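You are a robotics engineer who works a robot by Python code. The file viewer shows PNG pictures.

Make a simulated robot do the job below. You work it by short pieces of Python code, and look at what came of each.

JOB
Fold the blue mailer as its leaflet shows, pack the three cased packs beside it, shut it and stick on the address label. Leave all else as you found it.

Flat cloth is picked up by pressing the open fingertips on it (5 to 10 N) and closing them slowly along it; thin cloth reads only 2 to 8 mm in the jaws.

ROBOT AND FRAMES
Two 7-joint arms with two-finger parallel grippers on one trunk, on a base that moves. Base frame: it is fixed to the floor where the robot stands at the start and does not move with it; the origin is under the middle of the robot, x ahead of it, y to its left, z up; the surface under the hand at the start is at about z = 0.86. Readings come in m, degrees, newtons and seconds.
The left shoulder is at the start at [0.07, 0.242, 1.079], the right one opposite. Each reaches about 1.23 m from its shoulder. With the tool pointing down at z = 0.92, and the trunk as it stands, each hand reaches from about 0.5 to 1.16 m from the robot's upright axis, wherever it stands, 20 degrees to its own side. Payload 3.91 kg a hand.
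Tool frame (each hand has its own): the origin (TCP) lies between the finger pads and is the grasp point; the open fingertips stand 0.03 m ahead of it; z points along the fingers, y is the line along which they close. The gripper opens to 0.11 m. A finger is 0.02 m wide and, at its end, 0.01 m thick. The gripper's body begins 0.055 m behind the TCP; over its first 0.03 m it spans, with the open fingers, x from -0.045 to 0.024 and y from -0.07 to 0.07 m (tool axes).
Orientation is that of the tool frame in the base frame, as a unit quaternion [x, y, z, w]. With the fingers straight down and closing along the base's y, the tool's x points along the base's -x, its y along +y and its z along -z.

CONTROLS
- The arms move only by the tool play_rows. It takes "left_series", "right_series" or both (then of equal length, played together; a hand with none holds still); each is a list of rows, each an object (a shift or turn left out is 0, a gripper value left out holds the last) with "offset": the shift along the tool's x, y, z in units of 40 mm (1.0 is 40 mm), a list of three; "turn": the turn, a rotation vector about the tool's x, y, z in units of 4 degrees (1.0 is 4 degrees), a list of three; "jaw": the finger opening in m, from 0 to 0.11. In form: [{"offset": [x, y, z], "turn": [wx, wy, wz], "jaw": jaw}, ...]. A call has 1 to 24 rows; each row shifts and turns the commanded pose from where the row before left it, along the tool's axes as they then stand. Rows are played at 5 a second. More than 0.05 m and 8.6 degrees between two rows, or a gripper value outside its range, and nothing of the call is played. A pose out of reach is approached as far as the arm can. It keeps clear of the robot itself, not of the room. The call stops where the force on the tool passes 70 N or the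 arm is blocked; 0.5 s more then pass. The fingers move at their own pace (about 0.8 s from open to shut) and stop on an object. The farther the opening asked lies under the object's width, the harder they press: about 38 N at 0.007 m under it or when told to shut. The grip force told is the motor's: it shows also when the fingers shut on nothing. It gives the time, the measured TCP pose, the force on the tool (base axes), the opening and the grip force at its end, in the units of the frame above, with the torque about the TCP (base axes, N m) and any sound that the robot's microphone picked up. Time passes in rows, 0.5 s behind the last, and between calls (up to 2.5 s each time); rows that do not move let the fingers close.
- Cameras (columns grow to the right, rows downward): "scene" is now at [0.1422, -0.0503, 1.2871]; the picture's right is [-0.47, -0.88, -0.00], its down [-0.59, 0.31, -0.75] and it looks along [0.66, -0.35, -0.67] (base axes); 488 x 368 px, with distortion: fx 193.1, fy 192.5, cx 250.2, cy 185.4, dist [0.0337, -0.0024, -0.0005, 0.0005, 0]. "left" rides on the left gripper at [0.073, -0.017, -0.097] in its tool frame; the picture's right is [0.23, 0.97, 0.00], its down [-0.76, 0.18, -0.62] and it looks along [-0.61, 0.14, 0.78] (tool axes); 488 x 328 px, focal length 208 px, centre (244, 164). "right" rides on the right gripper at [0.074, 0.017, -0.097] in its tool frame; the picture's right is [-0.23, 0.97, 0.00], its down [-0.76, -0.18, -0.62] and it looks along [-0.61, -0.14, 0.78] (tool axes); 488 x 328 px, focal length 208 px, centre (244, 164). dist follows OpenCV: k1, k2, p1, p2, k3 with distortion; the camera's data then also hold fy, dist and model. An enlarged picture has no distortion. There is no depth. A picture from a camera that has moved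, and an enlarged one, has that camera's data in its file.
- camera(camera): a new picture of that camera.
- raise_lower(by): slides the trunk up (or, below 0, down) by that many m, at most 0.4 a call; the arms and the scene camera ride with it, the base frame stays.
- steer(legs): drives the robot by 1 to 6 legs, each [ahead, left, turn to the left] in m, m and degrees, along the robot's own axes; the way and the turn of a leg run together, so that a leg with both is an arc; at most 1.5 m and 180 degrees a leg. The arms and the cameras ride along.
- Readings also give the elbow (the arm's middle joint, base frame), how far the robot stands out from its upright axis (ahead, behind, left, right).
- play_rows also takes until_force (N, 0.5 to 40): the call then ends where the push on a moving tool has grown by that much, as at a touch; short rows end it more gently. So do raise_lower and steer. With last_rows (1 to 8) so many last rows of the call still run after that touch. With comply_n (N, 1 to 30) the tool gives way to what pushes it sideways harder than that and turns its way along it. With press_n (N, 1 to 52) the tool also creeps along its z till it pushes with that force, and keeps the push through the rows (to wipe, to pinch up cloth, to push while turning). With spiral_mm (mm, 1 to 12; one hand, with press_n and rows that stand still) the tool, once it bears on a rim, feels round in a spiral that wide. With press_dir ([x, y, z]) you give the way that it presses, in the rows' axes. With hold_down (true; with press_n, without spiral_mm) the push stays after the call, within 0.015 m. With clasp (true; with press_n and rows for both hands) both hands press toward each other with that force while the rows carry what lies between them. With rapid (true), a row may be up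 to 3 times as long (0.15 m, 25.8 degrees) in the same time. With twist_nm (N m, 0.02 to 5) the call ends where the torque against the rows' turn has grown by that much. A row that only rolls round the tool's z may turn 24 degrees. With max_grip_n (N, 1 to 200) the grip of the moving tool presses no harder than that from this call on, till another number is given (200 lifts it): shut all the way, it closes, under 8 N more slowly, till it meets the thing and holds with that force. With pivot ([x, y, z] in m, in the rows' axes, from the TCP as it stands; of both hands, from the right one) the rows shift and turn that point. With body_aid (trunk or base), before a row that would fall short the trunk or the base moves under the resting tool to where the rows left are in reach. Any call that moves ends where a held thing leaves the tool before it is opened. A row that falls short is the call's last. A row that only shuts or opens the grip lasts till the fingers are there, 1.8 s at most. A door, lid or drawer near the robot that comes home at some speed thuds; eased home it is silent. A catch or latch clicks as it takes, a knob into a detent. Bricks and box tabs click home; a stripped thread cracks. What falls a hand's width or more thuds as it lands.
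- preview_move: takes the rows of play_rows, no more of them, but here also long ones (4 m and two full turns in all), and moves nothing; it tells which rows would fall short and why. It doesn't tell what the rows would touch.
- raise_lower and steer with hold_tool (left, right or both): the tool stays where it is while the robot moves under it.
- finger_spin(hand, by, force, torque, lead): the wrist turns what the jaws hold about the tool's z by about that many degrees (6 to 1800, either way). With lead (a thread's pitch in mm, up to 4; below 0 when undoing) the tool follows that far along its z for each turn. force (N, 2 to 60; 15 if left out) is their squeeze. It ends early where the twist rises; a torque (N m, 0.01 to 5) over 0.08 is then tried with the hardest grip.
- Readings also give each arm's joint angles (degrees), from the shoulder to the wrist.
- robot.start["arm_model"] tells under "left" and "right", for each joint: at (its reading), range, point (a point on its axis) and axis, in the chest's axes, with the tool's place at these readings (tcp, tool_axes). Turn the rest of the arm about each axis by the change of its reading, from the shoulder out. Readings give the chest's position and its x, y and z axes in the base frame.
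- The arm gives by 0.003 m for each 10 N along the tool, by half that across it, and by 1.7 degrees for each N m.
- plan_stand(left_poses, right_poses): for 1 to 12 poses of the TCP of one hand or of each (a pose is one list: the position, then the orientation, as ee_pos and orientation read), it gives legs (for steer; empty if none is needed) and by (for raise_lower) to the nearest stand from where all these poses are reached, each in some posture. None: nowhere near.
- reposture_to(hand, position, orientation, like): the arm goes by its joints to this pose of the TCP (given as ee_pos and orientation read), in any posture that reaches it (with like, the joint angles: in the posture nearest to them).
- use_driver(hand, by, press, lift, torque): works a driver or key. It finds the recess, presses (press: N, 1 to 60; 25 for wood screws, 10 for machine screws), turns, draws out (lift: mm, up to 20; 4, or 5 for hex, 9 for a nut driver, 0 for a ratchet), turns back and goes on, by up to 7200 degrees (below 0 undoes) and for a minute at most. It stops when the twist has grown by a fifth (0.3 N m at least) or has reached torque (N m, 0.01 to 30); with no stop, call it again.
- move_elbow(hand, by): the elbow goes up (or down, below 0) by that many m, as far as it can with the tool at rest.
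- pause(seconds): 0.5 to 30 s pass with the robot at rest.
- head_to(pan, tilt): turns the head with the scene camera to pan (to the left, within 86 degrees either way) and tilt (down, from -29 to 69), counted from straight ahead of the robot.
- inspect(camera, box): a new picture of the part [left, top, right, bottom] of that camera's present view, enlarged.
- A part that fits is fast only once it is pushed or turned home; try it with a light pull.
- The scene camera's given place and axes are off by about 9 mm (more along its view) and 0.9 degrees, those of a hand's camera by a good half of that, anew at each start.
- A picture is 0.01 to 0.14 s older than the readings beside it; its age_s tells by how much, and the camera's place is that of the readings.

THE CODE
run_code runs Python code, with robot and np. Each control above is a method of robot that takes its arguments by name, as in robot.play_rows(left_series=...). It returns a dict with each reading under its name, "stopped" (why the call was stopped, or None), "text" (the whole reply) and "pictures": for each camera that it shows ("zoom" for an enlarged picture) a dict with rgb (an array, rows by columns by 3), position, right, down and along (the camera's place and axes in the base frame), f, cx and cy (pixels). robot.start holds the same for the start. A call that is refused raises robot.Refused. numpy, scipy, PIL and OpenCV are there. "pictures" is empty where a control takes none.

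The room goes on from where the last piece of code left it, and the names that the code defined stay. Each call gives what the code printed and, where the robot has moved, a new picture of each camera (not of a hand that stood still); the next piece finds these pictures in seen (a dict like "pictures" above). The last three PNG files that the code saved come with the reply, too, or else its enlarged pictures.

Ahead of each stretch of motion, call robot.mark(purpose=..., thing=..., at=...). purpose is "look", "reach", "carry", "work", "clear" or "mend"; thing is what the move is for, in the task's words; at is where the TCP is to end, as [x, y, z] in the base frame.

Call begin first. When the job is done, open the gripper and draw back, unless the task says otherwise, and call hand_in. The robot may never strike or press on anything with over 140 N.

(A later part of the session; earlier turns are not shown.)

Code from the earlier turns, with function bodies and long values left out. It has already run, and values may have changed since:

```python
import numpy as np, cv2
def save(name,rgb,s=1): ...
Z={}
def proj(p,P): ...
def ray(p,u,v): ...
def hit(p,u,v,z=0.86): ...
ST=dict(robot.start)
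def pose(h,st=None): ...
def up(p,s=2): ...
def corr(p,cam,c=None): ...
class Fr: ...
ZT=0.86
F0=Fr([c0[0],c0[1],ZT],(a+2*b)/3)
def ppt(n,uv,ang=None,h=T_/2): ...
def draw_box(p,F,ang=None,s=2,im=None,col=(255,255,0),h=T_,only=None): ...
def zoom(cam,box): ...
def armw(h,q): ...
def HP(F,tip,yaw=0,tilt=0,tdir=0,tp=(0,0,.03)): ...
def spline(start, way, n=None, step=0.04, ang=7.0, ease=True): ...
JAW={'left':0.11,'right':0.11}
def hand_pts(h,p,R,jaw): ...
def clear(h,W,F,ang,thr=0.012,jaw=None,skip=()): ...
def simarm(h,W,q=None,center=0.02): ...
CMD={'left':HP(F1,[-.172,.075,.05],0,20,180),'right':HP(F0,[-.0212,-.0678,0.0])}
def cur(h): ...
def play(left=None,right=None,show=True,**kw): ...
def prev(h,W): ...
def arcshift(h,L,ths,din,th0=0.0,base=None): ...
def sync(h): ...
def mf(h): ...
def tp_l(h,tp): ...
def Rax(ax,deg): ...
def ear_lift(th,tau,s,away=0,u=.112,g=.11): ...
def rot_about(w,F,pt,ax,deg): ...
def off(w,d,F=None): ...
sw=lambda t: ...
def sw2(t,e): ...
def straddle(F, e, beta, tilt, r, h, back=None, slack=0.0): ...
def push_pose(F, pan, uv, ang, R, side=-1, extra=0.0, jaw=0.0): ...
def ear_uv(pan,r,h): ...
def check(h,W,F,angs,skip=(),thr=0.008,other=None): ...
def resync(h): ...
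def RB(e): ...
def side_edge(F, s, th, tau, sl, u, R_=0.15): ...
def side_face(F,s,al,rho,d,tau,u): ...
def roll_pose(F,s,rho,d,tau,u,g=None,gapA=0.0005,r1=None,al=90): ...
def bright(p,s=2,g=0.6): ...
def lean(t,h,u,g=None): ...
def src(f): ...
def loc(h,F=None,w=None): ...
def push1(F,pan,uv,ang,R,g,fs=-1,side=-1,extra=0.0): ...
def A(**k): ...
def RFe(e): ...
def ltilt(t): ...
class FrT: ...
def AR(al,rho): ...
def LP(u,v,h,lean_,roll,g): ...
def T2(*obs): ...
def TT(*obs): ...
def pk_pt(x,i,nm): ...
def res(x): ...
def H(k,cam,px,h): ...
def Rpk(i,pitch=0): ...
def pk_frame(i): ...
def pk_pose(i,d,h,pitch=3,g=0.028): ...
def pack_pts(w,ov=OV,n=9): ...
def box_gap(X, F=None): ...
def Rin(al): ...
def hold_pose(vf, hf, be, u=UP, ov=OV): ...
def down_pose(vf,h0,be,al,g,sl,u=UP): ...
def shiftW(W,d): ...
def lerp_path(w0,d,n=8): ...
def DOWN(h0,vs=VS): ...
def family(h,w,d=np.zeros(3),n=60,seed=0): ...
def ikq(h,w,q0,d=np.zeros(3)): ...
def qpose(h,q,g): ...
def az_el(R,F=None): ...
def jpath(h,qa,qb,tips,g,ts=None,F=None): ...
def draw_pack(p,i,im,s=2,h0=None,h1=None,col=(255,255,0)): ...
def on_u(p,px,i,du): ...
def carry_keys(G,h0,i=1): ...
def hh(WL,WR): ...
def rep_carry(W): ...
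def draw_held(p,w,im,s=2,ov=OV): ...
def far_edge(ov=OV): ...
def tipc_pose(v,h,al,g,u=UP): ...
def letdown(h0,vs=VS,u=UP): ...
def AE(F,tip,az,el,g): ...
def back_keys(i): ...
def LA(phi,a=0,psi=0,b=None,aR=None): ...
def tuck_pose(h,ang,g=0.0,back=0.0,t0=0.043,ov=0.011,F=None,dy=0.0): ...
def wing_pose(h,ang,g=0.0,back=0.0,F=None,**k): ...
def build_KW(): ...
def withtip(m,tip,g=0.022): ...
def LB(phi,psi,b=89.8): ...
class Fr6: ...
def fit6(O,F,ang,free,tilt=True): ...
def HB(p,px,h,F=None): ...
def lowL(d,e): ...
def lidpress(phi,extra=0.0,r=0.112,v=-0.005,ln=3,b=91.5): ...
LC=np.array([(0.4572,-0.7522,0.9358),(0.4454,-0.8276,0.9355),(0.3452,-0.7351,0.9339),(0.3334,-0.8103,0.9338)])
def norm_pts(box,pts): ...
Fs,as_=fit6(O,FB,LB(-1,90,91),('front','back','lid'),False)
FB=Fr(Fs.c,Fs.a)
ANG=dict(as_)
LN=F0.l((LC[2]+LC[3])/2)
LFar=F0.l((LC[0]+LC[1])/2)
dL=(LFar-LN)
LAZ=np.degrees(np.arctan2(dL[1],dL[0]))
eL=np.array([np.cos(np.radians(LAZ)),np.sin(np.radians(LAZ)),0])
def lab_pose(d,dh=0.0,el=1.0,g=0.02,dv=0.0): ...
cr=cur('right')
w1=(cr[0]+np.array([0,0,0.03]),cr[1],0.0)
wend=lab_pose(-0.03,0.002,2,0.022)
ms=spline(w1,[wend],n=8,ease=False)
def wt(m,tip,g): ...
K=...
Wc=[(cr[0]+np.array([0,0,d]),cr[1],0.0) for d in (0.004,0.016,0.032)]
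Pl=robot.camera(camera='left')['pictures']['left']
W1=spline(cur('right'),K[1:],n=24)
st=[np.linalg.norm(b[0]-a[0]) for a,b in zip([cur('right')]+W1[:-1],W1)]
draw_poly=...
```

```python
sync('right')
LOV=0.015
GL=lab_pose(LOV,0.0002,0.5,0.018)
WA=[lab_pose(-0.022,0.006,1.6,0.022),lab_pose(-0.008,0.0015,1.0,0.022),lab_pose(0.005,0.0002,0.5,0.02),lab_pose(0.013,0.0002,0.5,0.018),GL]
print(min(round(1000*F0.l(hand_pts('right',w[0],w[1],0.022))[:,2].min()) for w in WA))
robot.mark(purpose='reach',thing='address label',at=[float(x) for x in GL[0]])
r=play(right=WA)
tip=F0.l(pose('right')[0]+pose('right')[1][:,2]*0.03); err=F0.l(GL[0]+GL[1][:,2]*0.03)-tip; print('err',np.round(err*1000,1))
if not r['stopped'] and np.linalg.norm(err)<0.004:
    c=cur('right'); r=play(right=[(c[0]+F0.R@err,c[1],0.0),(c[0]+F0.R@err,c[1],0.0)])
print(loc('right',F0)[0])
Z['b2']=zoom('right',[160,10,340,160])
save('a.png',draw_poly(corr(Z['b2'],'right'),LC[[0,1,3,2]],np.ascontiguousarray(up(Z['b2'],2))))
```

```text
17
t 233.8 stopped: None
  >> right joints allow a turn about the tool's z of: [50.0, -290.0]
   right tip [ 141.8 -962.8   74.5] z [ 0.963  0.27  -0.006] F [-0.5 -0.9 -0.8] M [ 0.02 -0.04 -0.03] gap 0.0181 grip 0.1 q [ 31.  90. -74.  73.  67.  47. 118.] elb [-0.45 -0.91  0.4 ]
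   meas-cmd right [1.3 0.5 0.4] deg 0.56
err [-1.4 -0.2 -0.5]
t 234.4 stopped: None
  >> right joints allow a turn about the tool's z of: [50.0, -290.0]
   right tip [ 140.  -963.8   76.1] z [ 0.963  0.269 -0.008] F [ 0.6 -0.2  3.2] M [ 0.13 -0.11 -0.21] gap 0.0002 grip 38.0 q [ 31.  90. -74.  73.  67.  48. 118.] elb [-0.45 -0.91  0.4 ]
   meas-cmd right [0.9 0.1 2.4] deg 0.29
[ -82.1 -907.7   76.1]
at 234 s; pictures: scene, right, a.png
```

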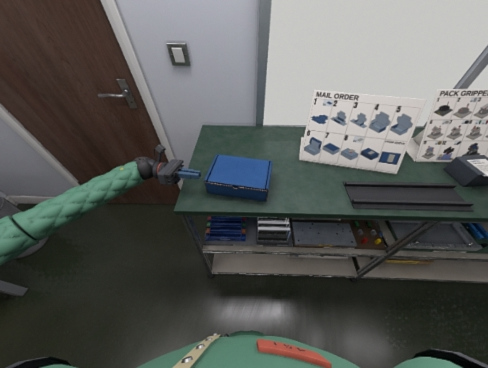

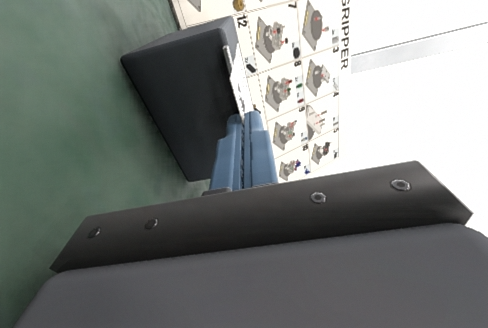

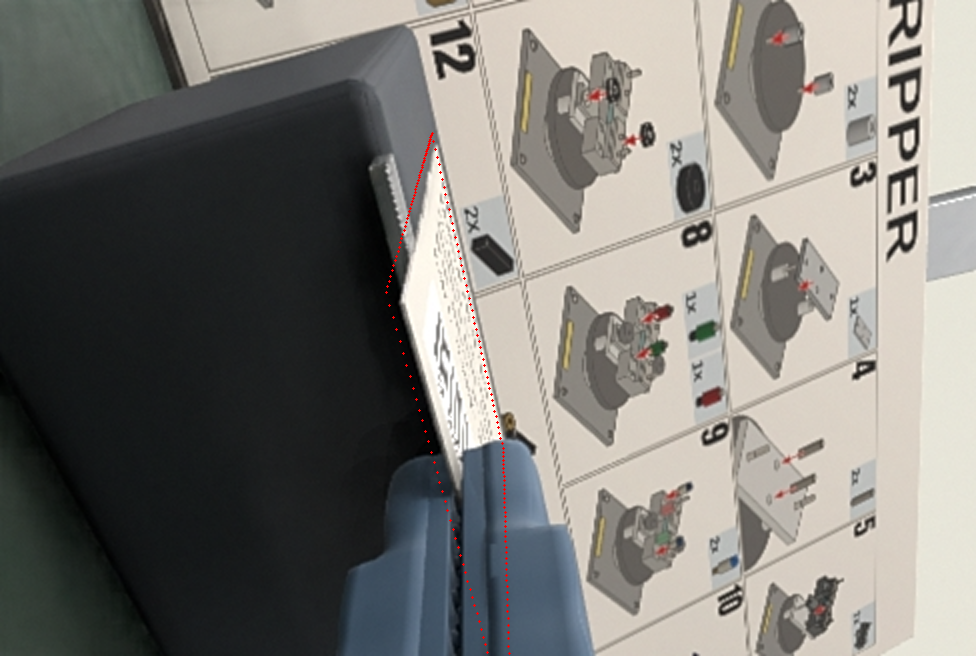

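```python
LC2=LC+np.array([0,0,0.0015])
p_g,R_g=pose('right'); LT=(LC2-p_g)@R_g; print(np.round(LT*1000,1))
cr=cur('right'); ax=F0.R.T@cr[1][:,0]; piv=LFar+np.array([0,0,0.0015])
def peel(deg,dh,db): 
    w=rot_about(cr,F0,piv,ax,deg); return (w[0]+np.array([0,0,dh])-F0.R@eL*db,w[1],0.0)
W=[peel(1.8,0,0),peel(4,0.0,0),peel(6,0.002,0.001),peel(7.5,0.008,0.004),peel(8,0.02,0.01)]
print([ (loc('right',F0,w)[0],az_el(w[1])) for w in W])
if loc('right',F0,W[1])[0][2]>78:
    robot.mark(purpose='carry',thing='address label',at=[float(x) for x in FB.w((-0.07,-0.02,0.095))])
    r=play(right=W,until_force=12)
    Z['b3']=zoom('right',[160,10,340,160])
    p,R=pose('right')
    save('a.png',draw_poly(corr(Z['b3'],'right'),(p+LT@R.T)[[0,1,3,2]],np.ascontiguousarray(up(Z['b3'],2))))
```

```text
[[ 38.6   2.2 128.9]
 [-37.7   1.5 128.8]
 [ 38.4  -0.6  15.6]
 [-37.8  -1.1  15.5]]
[(array([ -83.1, -907.6,   76.7]), (5, 2, 0)), (array([ -83. , -907.6,   80.6]), (5, 4, 0)), (array([ -83.8, -907.7,   86. ]), (5, 6, 0)), (array([ -86.6, -907.9,   94.6]), (5, 8, 0)), (array([ -92.5, -908.5,  107.5]), (5, 8, 0))]
t 236.4 stopped: None
  >> right joints allow a turn about the tool's z of: [40.0, -300.0]
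   right tip [ 132.1 -966.5  107.8] z [ 0.954  0.264 -0.144] F [-0.1  0.2  0.7] M [ 0.01  0.02 -0.02] gap 0.0001 grip 38.0 q [ 32.  96. -72.  78.  60.  38. 124.] elb [-0.47 -0.91  0.44]
   meas-cmd right [ 2.  -0.   0.2] deg 0.53
at 236 s; pictures: scene, right, a.png
```

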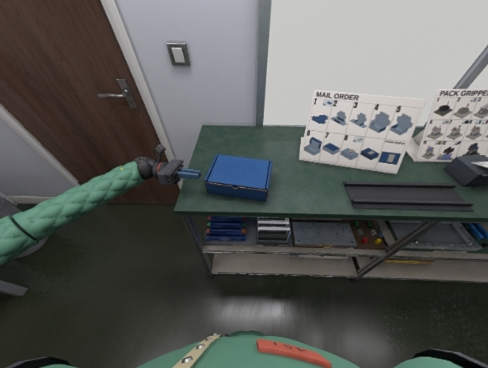

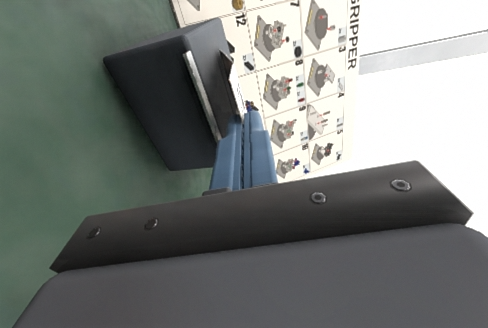

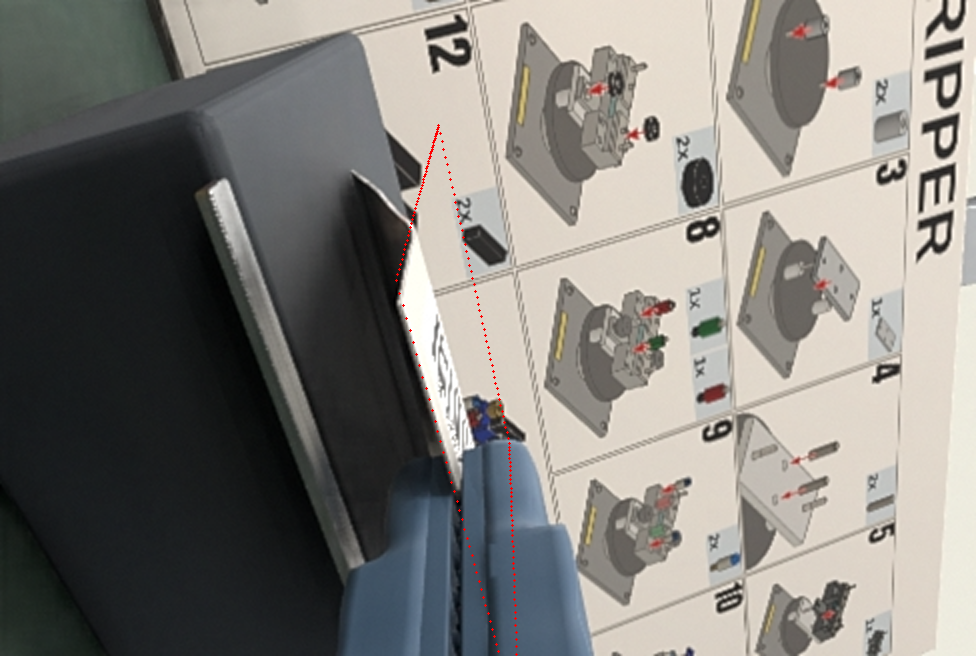

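```python
p3=corr(Z['b3'],'right'); print('far corner on dispenser',np.round(F0.l(hit(p3,352/2,171/2,ZT+0.0765))*1000,1),'was',np.round(F0.l(LC[0])*1000,1))
cr=cur('right'); t0=F0.l(cr[0]+cr[1][:,2]*0.03)
W=[AE(F0,t0+np.array([-db*eL[0],-db*eL[1],dh]),LAZ,el,0.0) for dh,db,el in ((0.008,0.004,7),(0.022,0.012,5),(0.036,0.022,3),(0.044,0.028,2))]
r=play(right=W,until_force=8)
Z['b4']=zoom('right',[160,10,340,160])
p,R=pose('right')
save('a.png',draw_poly(corr(Z['b4'],'right'),(p+LT@R.T)[[0,1,3,2]],np.ascontiguousarray(bright(Z['b4']))))
Z['b5']=zoom('scene',[430,130,488,200]); save('b.png',bright(Z['b5']))
```

```text
far corner on dispenser [  -6.2 -865.4   76.5] was [  12.8 -860.1   75.8]
t 239.0 stopped: None
  >> right joints allow a turn about the tool's z of: [50.0, -290.0]
   right tip [ 104.8 -973.6  152.6] z [ 0.964  0.264 -0.04 ] F [-0.3  0.4 -0.1] M [ 0.01 -0.    0.01] gap 0.0001 grip 38.2 q [ 34. 100. -75.  82.  67.  44. 120.] elb [-0.5  -0.92  0.47]
   meas-cmd right [1.8 0.5 1.2] deg 0.59
at 239 s; pictures: scene, right, a.png, b.png
```

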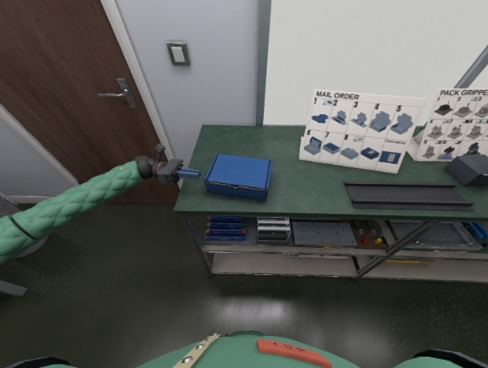

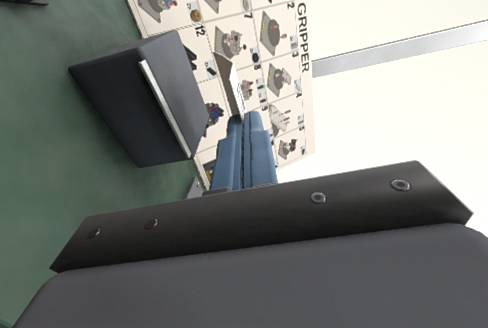

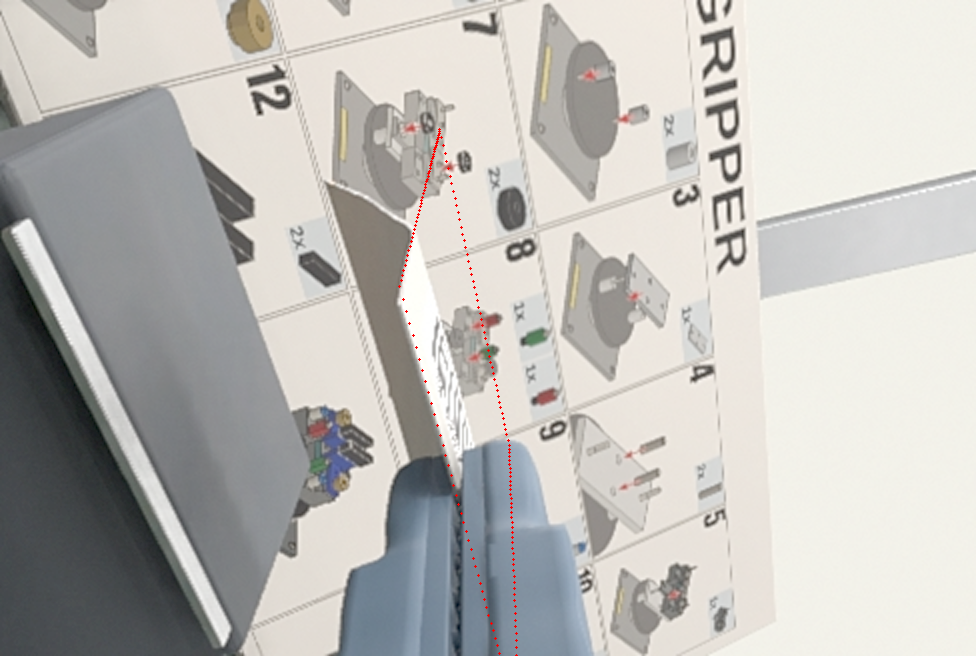

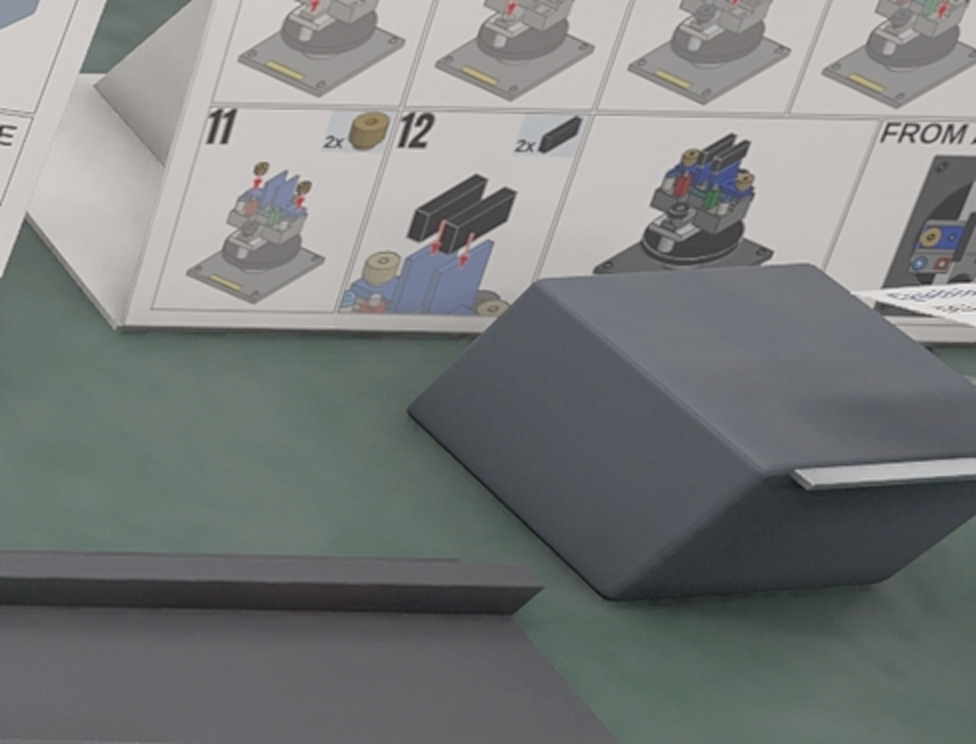

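```python
p4=corr(Z['b4'],'right'); p,R=pose('right')
def on_x(pc,px,x0):
    r=ray(pc,px[0]/2,px[1]/2); r=np.array(r[1] if isinstance(r,tuple) else r); o=R.T@(np.array(pc['position'])-p); d=R.T@r; return o+d*(x0-o[0])/d[0]
for x0 in (0.0385,0.0375):
    S=np.array([on_x(p4,px,x0) for px in ((398,299),(410,232),(388,207),(357,192),(325,182))]); print(np.round(S*1000,1).tolist(),np.round(np.linalg.norm(np.diff(S,axis=0),axis=1)*1000,1),round(np.linalg.norm(np.diff(S,axis=0),axis=1).sum()*1000,1))
Z['b6']=zoom('right',[205,40,265,100]); save('a.png',bright(Z['b6']))
```

```text
[[38.5, -0.5, 9.9], [38.5, -0.5, 42.0], [38.5, -5.4, 63.7], [38.5, -12.8, 84.5], [38.5, -21.6, 104.9]] [32.1 22.2 22.  22.2] 98.6
[[37.5, -1.0, 13.6], [37.5, -1.0, 46.8], [37.5, -6.1, 69.2], [37.5, -13.7, 90.6], [37.5, -22.8, 111.7]] [33.2 23.  22.8 23. ] 101.8
at 239 s; pictures: a.png
```

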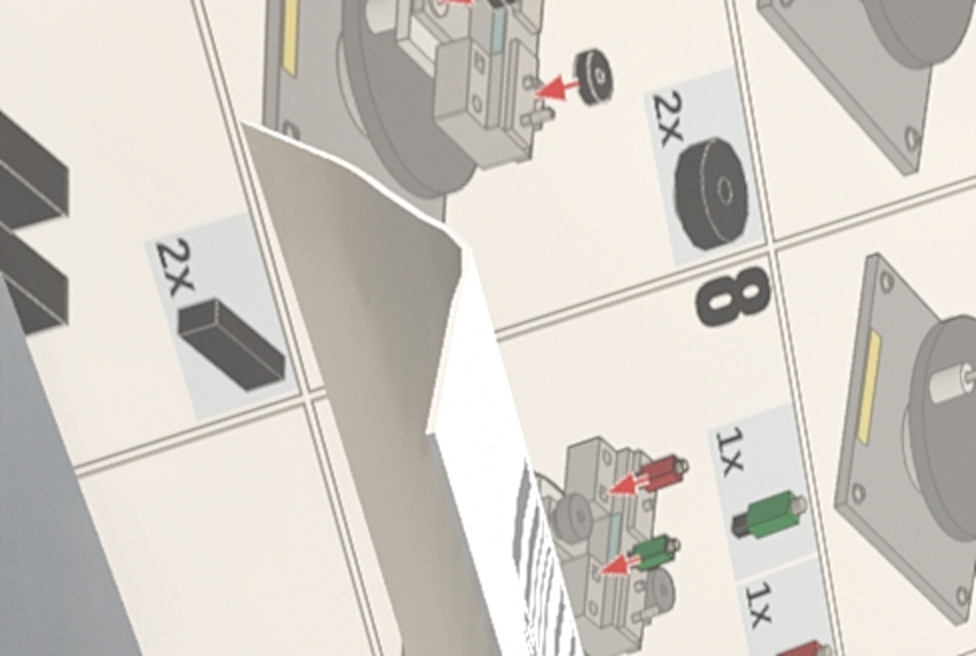

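```python
LV=-0.020
BAZ=np.degrees(FB.a-F0.a); print(BAZ)
def lid_h(u): return FB.l(FB.w(ppt('lid',(0.1523+(0.0776-u),0),ANG,h=0.0)))[2]
print([round(lid_h(u)*1000,1) for u in (-0.057,-0.033,0,0.057)])
wH=AE(FB,(-0.040,LV,0.135),0,3,0.0)
cr=cur('right')
K=[AE(F0,(-0.135,-0.78,0.162),3,2,0.0),AE(F0,(-0.13,-0.45,0.165),-2,2,0.0),AE(F0,(-0.11,-0.12,0.158),-8,3,0.0),wH]
W1=spline(cr,K,n=24); st=[np.linalg.norm(b[0]-a[0]) for a,b in zip([cr]+W1[:-1],W1)]; print(np.round(st,3))
Wend=[AE(FB,(-0.040,LV,0.11),0,5,0.0),AE(FB,(-0.042,LV,0.09),0,8,0.0),AE(FB,(-0.075,LV,0.095),0,8,0.0)]
prev('right',W1[1::2]+Wend)
for cen in (0.02,0.05):
    o_=simarm('right',W1+Wend,center=cen); Qs=np.array(o_[0] if isinstance(o_,tuple) else o_)
    for q in Qs[::4].tolist()+[Qs[-2]]: print(np.round(q).astype(int),np.round(F0.l(armw('right',np.array(q))[2][3]),2))
```

```text
-10.27680039700013
[np.float64(69.9), np.float64(70.9), np.float64(72.3), np.float64(74.8)]
[0.023 0.043 0.042 0.042 0.042 0.042 0.043 0.043 0.043 0.043 0.043 0.042
 0.043 0.043 0.043 0.043 0.043 0.042 0.042 0.042 0.042 0.043 0.043 0.019]
right preview: every row is in reach
right err max 0.0000 qmin [  3.   5. -76.  84.  70.  41. -40.] qmax [ 34. 105. -43. 140. 146.  81. 117.]
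[ 33 100 -75  84  70  44 117] [-0.7  -0.75  0.47]
[ 34 105 -76 109  97  41  84] [-0.72 -0.74  0.51]
[ 31 100 -71 126 123  47  51] [-0.7  -0.74  0.48]
[ 29  85 -64 137 141  61  22] [-0.63 -0.74  0.36]
[ 27  60 -59 140 145  78  -4] [-0.52 -0.66  0.16]
[ 15  26 -48 133 134  78 -31] [-0.53 -0.42 -0.05]
[  7   7 -44 123 123  69 -38] [-0.59 -0.24 -0.11]
[  5   6 -43 123 124  69 -39] [-0.6  -0.23 -0.12]
right err max 0.0000 qmin [  1.   4. -73.  84.  70.  42. -42.] qmax [ 30. 105. -38. 140. 146.  74. 117.]
[ 30 100 -73  84  70  44 117] [-0.7  -0.75  0.48]
[ 29 105 -73 109  98  42  84] [-0.72 -0.74  0.52]
[ 25 101 -66 126 123  48  52] [-0.69 -0.74  0.49]
[ 22  85 -57 137 141  61  21] [-0.63 -0.74  0.36]
[ 18  56 -49 140 145  74 -10] [-0.55 -0.64  0.12]
[  6  17 -38 133 132  68 -40] [-0.6  -0.34 -0.1 ]
[  5   4 -42 123 122  66 -40] [-0.61 -0.22 -0.12]
[  4   4 -41 123 124  67 -41] [-0.62 -0.22 -0.12]
at 239 s; pictures: scene
```

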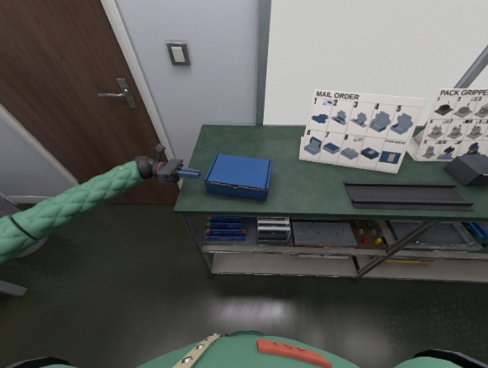

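```python
sync('left'); cl=cur('left')
KL=[HP(FB,(-0.055,0.14,0.122),98,78,90)+(0.0,),HP(FB,(0.005,0.105,0.15),94,42,90)+(0.0,),HP(FB,(0.052,0.025,0.145),90,10,90)+(0.0,)]
WL=spline(cl,KL,n=15); WL=[cl]*9+WL
ok=True
for wl,wr in zip(WL,W1):
    c=clear('left',wl,FB,ANG,thr=0.012); d=hh(wl,wr)
    if c or d<60: print(loc('left',w=wl)[0],c,d)
    ok&=all(v>5 for v in c.values()) and d>30
prev('left',WL[9::2])
if ok:
    robot.mark(purpose='carry',thing='address label',at=[float(x) for x in FB.w((-0.07,LV,0.092))])
    r=play(left=WL,right=W1)
    print(loc('right'),loc('left')[0])
    Pl=robot.camera(camera='left')['pictures']['left']; Pm=robot.camera(camera='right')['pictures']['right']
    Z['c1']=zoom('scene',[200,135,290,205])
    save('a.png',up(Z['c1'],2)); save('b.png',up(Pl,2)); save('c.png',up(Pm,2))
```

```text
left preview: every row is in reach
t 244.8 stopped: None
  >> left joints allow a turn about the tool's z of: [130.0, -210.0]
  >> right joints allow a turn about the tool's z of: [220.0, -180.0]
   left tip [ 49.8  28.2 143.5] z [-0.005 -0.186 -0.983] F [ 0.1  1.4 -0.2] M [-0.   -0.01  0.  ] gap 0.0 grip 29.4 q [ 79.  35. -82. 102. -92.  85. -34.] elb [-0.27  0.45  0.34]
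   right tip [-38.4 -20.  124.9] z [ 0.999  0.002 -0.047] F [-0.1 -0.4 -0.7] M [-0.01 -0.02 -0.04] gap 0.0001 grip 38.1 q [ 38.  24. -76. 124. 135.  99. -16.] elb [-0.22 -0.51  0.03]
   meas-cmd left [-2.   3.6 -1.5] deg 1.01
   meas-cmd right [  1.6  -0.  -10.3] deg 0.79
(array([-38.4, -20. , 124.9]), array([[-0.003,  0.046,  0.999],
       [ 1.   ,  0.012,  0.002],
       [-0.012,  0.999, -0.047]])) [ 49.8  28.2 143.5]
at 245 s; pictures: scene, right, left, a.png, b.png, c.png
```

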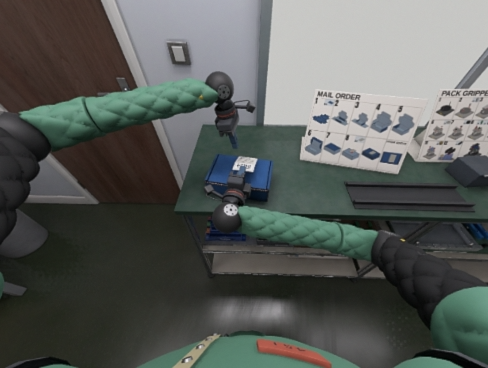

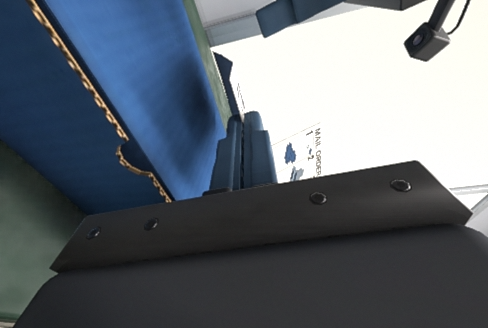

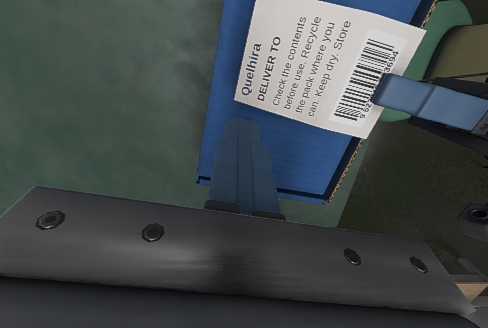

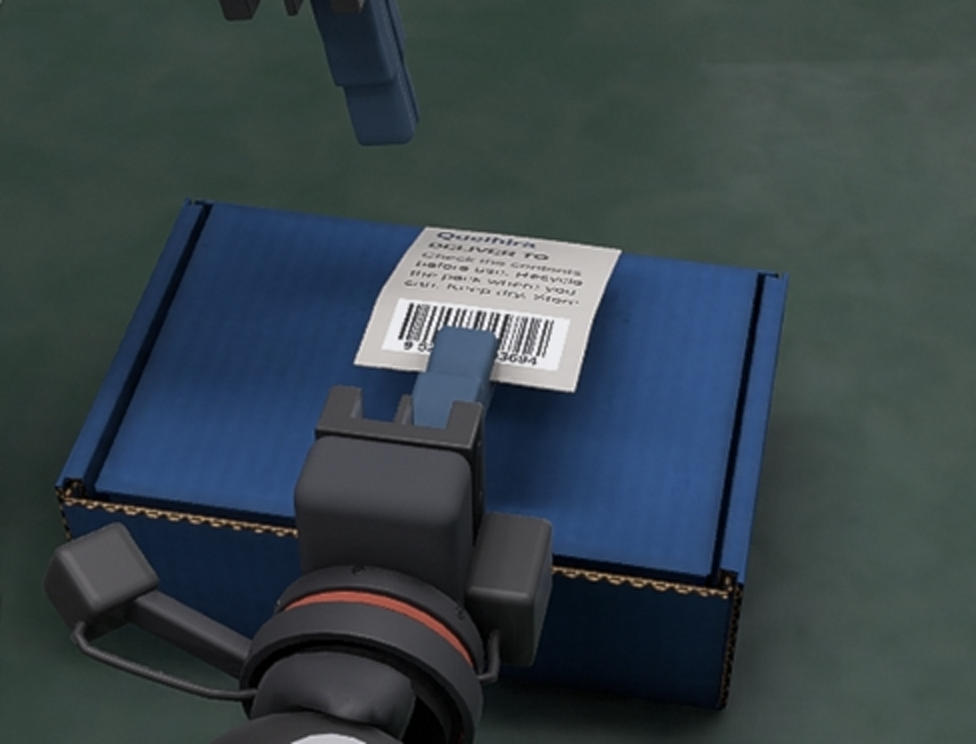

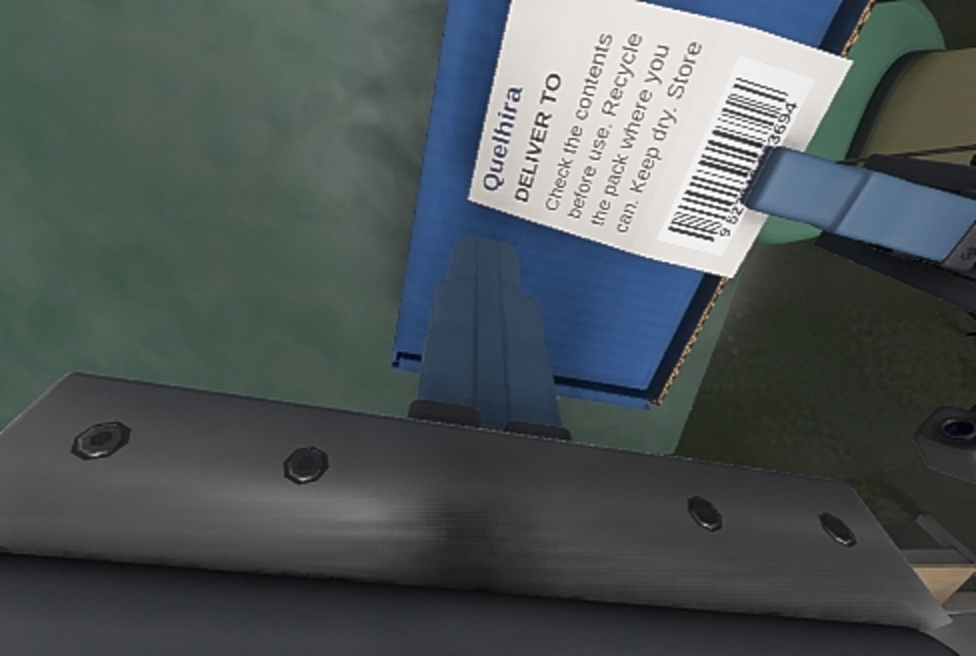

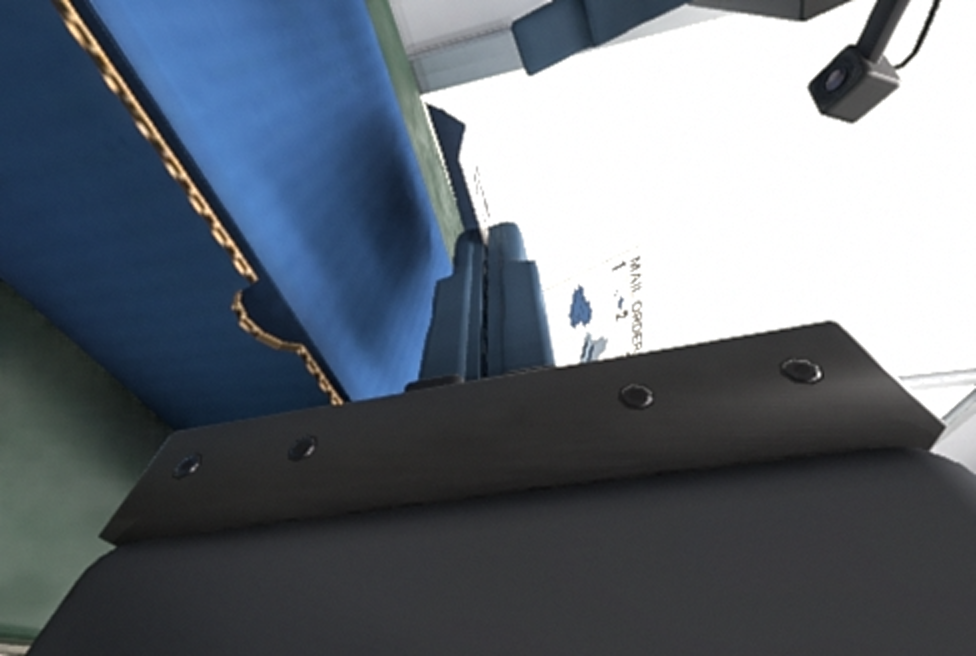

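```python
Ps=robot.camera(camera='scene')['pictures']['scene']
Pl=robot.camera(camera='left')['pictures']['left']
Pr=robot.camera(camera='right')['pictures']['right']
save('a.png',up(Ps,2)); save('b.png',up(Pl,2)); save('c.png',up(Pr,2))
```

```text
at 245 s; pictures: a.png, b.png, c.png
```

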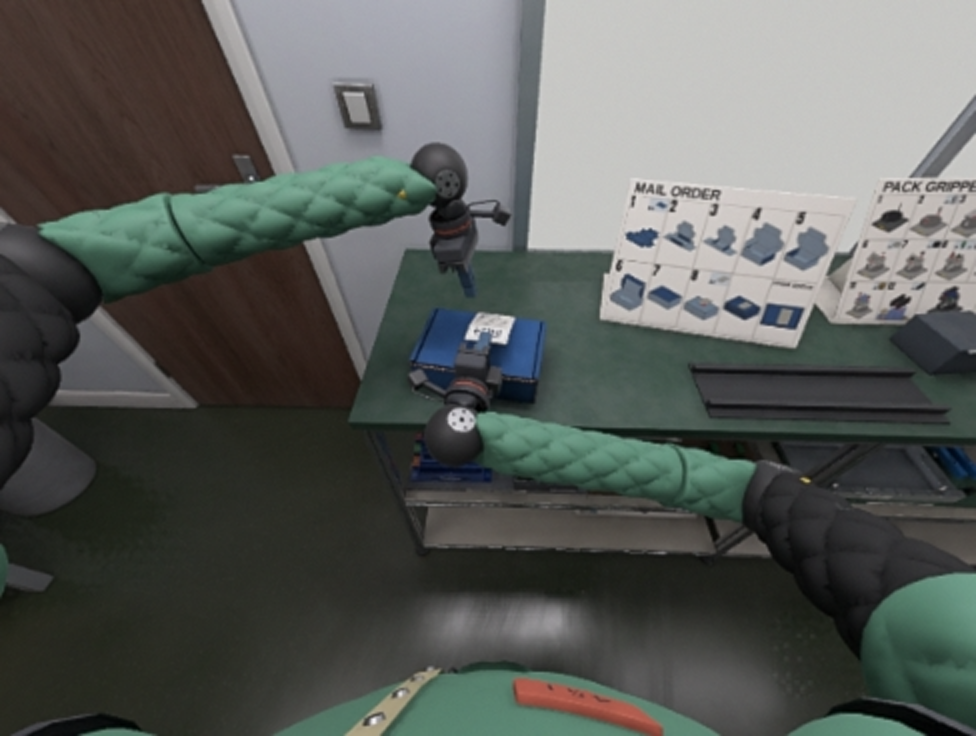

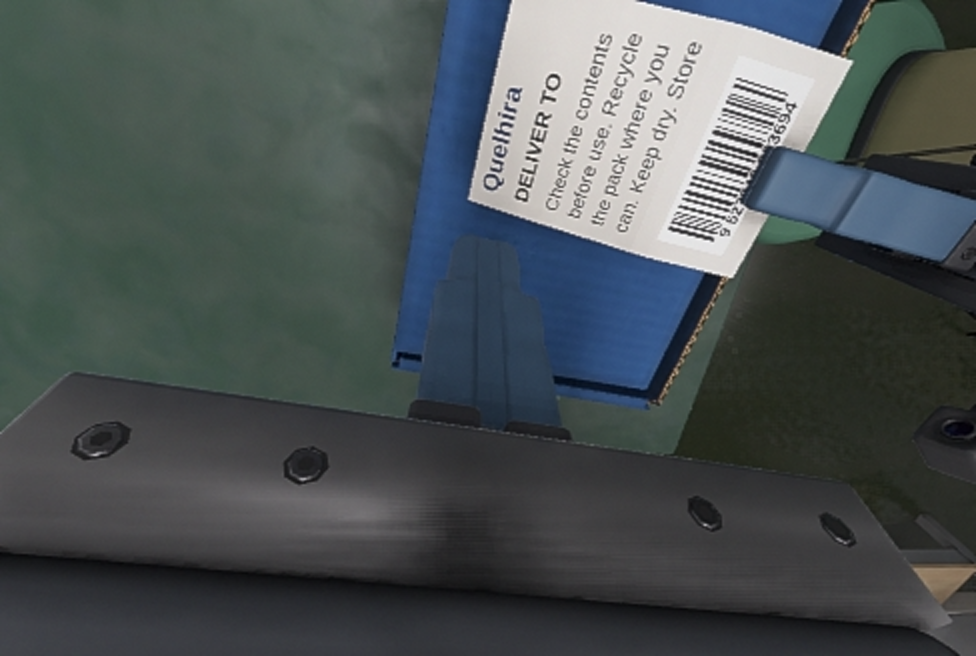

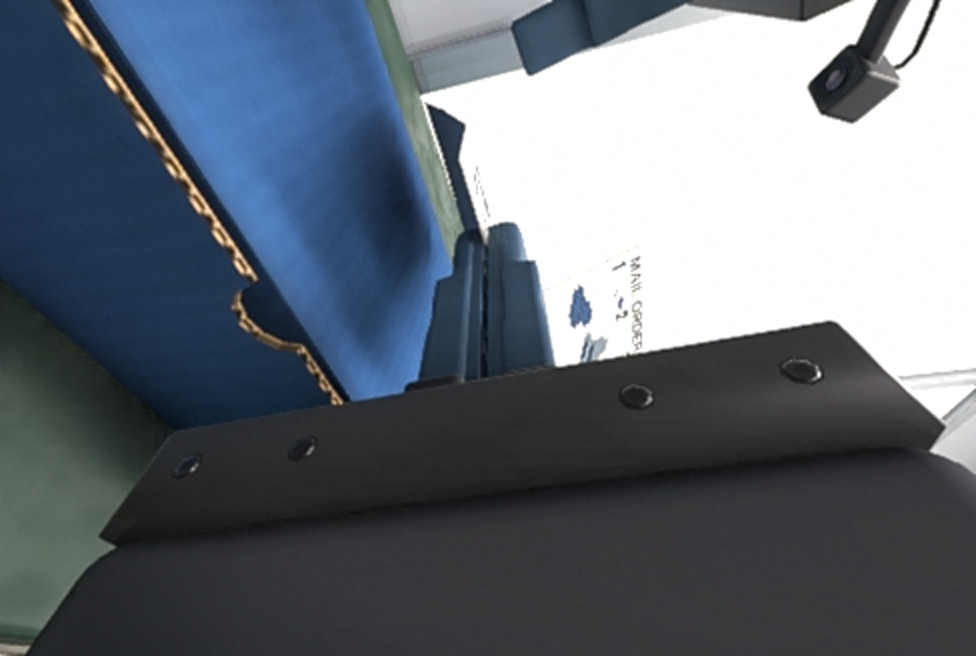

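```python
Z['Pl9']=Pl
Z['lf9']=zoom('scene',[335,130,415,175])
save('a.png',Z['lf9']['rgb'] if Z['lf9']['rgb'].shape[1]>700 else up(Z['lf9'],2))
Z['c2']=zoom('scene',[200,145,280,205])
save('b.png',up(Z['c2'],2))
for n,(a,b) in dict(nl=((355,364),(734,277)),nr=((575,392),(852,62)),fl=((426,227),(468,199))).items():
    X,res=TT(('c1','scene',a),('Pl9','left',b)); print(n,(FB.l(X)*1e3).round(1),res)
print(loc('right'),loc('left'))
print(Z['c2']['rgb'].shape)
```

```text
nl [-52.5  16.8 124.2] [array([3.3, 0.9]), array([-0.9,  2.8])]
nr [-52.1 -58.6 125. ] [array([ 2.6, -0.2]), array([-1.3,  3.2])]
fl [56.5 16.9 94.1] [array([3.5, 0.7]), array([-0.4,  3.4])]
(array([-38.4, -20. , 124.9]), array([[-0.003,  0.046,  0.999],
       [ 1.   ,  0.012,  0.002],
       [-0.012,  0.999, -0.047]])) (array([ 49.8,  28.2, 143.5]), array([[ 0.012, -1.   , -0.005],
       [-0.983, -0.011, -0.186],
       [ 0.186,  0.007, -0.983]]))
(372, 488, 3)
at 245 s; pictures: a.png, b.png
```

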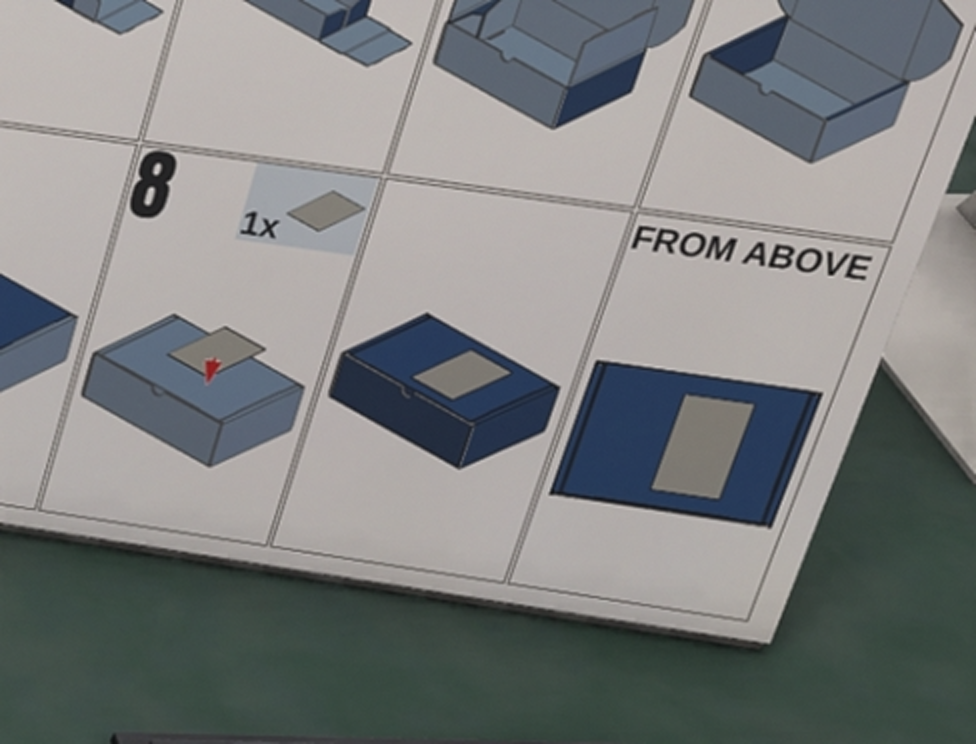

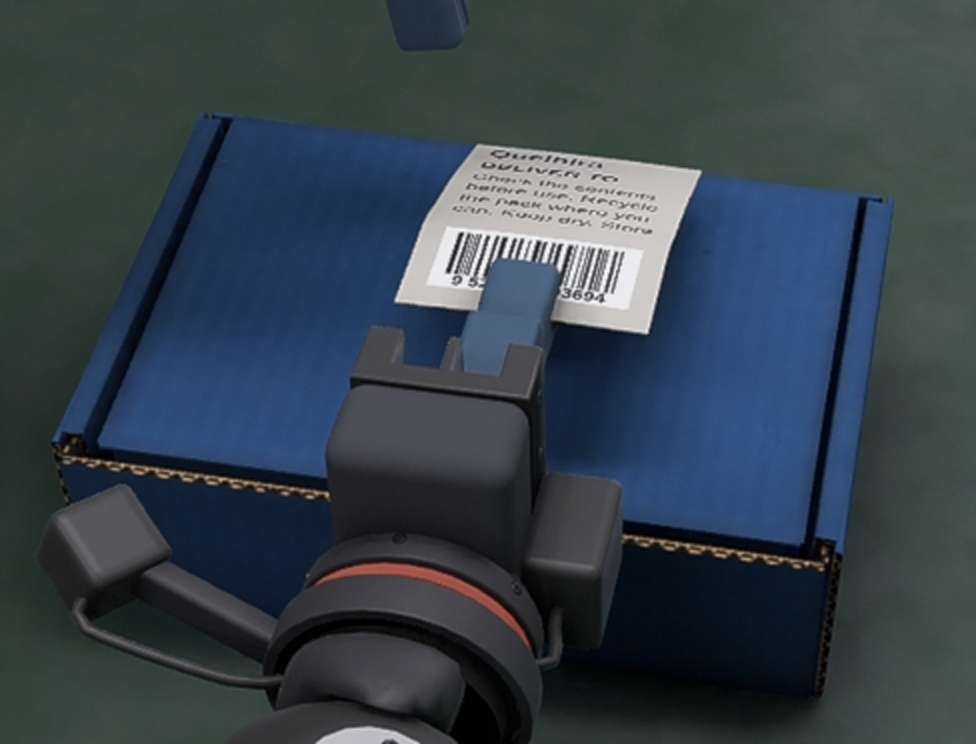

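```python
sync('right'); sync('left')
print(CMD['right'][1].T@pose('right')[1])
LV=-0.020
RW=[AE(FB,(-0.0385,LV+0.0007,0.105),0,3,None),AE(FB,(-0.0408,LV+0.0007,0.0895),0,10,None)]
LW=[HP(FB,(0.046,0.0,0.125),90,5,90)+(None,),HP(FB,(0.044,LV,0.090),90,0,90)+(None,)]
for w in RW: print(loc('right',FB,w)[0], clear('right',(w[0],w[1],0.0),FB,ANG,thr=0.012))
w=AE(FB,(-0.0408,LV,0.0925),0,10,0.008); print(clear('right',w,FB,ANG,thr=0.012))
w=AE(FB,(-0.075,LV,0.0975),0,10,0.010); print(clear('right',w,FB,ANG,thr=0.012))
Wr=spline(cur('right'),RW,step=0.006); Wl=spline(cur('left'),LW,n=len(Wr))
print(len(Wr)); print(prev('right',Wr)); print(prev('left',Wl))
print(hh((LW[-1][0],LW[-1][1],0.0),(RW[-1][0],RW[-1][1],0.0)))
print(JAW, ST['right_contact_force'],ST['left_contact_force'])
```

```text
[[ 0.99992298  0.01217     0.00243618]
 [-0.01218404  0.99990878  0.00582997]
 [-0.00236501 -0.0058592   0.99998004]]
[-38.5 -19.3 105. ] {}
[-40.8 -19.3  89.5] {'f-:front': 8.7, 'f-:lid': 9.2}
{'f-:front': 7.7, 'f-:lid': 8.3, 'f-:tuck': 11.9}
{'f-:front': 9.2}
7
right preview: every row is in reach
None
left preview: every row is in reach
None
74
{'left': np.float64(0.0), 'right': 0.0} [-0.3, -0.3, -0.7] [0.7, 1.2, -0.2]
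at 245 s; pictures: scene
```

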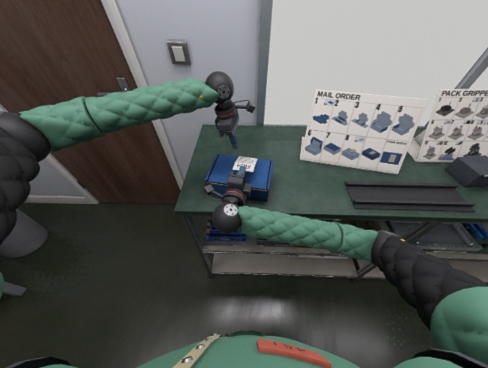

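```python
robot.mark(purpose='carry',thing='address label',at=[float(x) for x in RW[-1][0]])
r=play(left=Wl,right=Wr)
print(loc('right')[0],loc('left')[0])
Z['c3']=zoom('scene',[200,145,280,205]); save('a.png',up(Z['c3'],2))
Z['Pl10']=robot.camera(camera='left')['pictures']['left']; save('b.png',up(Z['Pl10'],2))
Z['Pr10']=robot.camera(camera='right')['pictures']['right']; save('c.png',up(Z['Pr10'],2))
```

```text
t 247.4 stopped: None
  >> left joints allow a turn about the tool's z of: [140.0, -200.0]
  >> right joints allow a turn about the tool's z of: [200.0, -180.0]
   left tip [ 45.9 -21.6  91.9] z [-0.007 -0.015 -1.   ] F [ 0.4 -0.   0.6] M [ 0.01 -0.03 -0.03] gap 0.0 grip 29.3 q [ 80.  28. -88. 100. -99.  89. -28.] elb [-0.23  0.4   0.33]
   right tip [-37.3 -19.8  89.4] z [ 0.985 -0.002 -0.171] F [-0.2  0.1 -0.3] M [ 0.   -0.01 -0.02] gap 0.0001 grip 37.8 q [ 34.  23. -71. 124. 139.  97. -18.] elb [-0.25 -0.51  0.  ]
   meas-cmd left [ 2.1 -1.2  1.9] deg 1.19
   meas-cmd right [ 3.5 -0.5 -0.2] deg 0.74
[-37.3 -19.8  89.4] [ 45.9 -21.6  91.9]
at 247 s; pictures: scene, right, left, a.png, b.png, c.png
```

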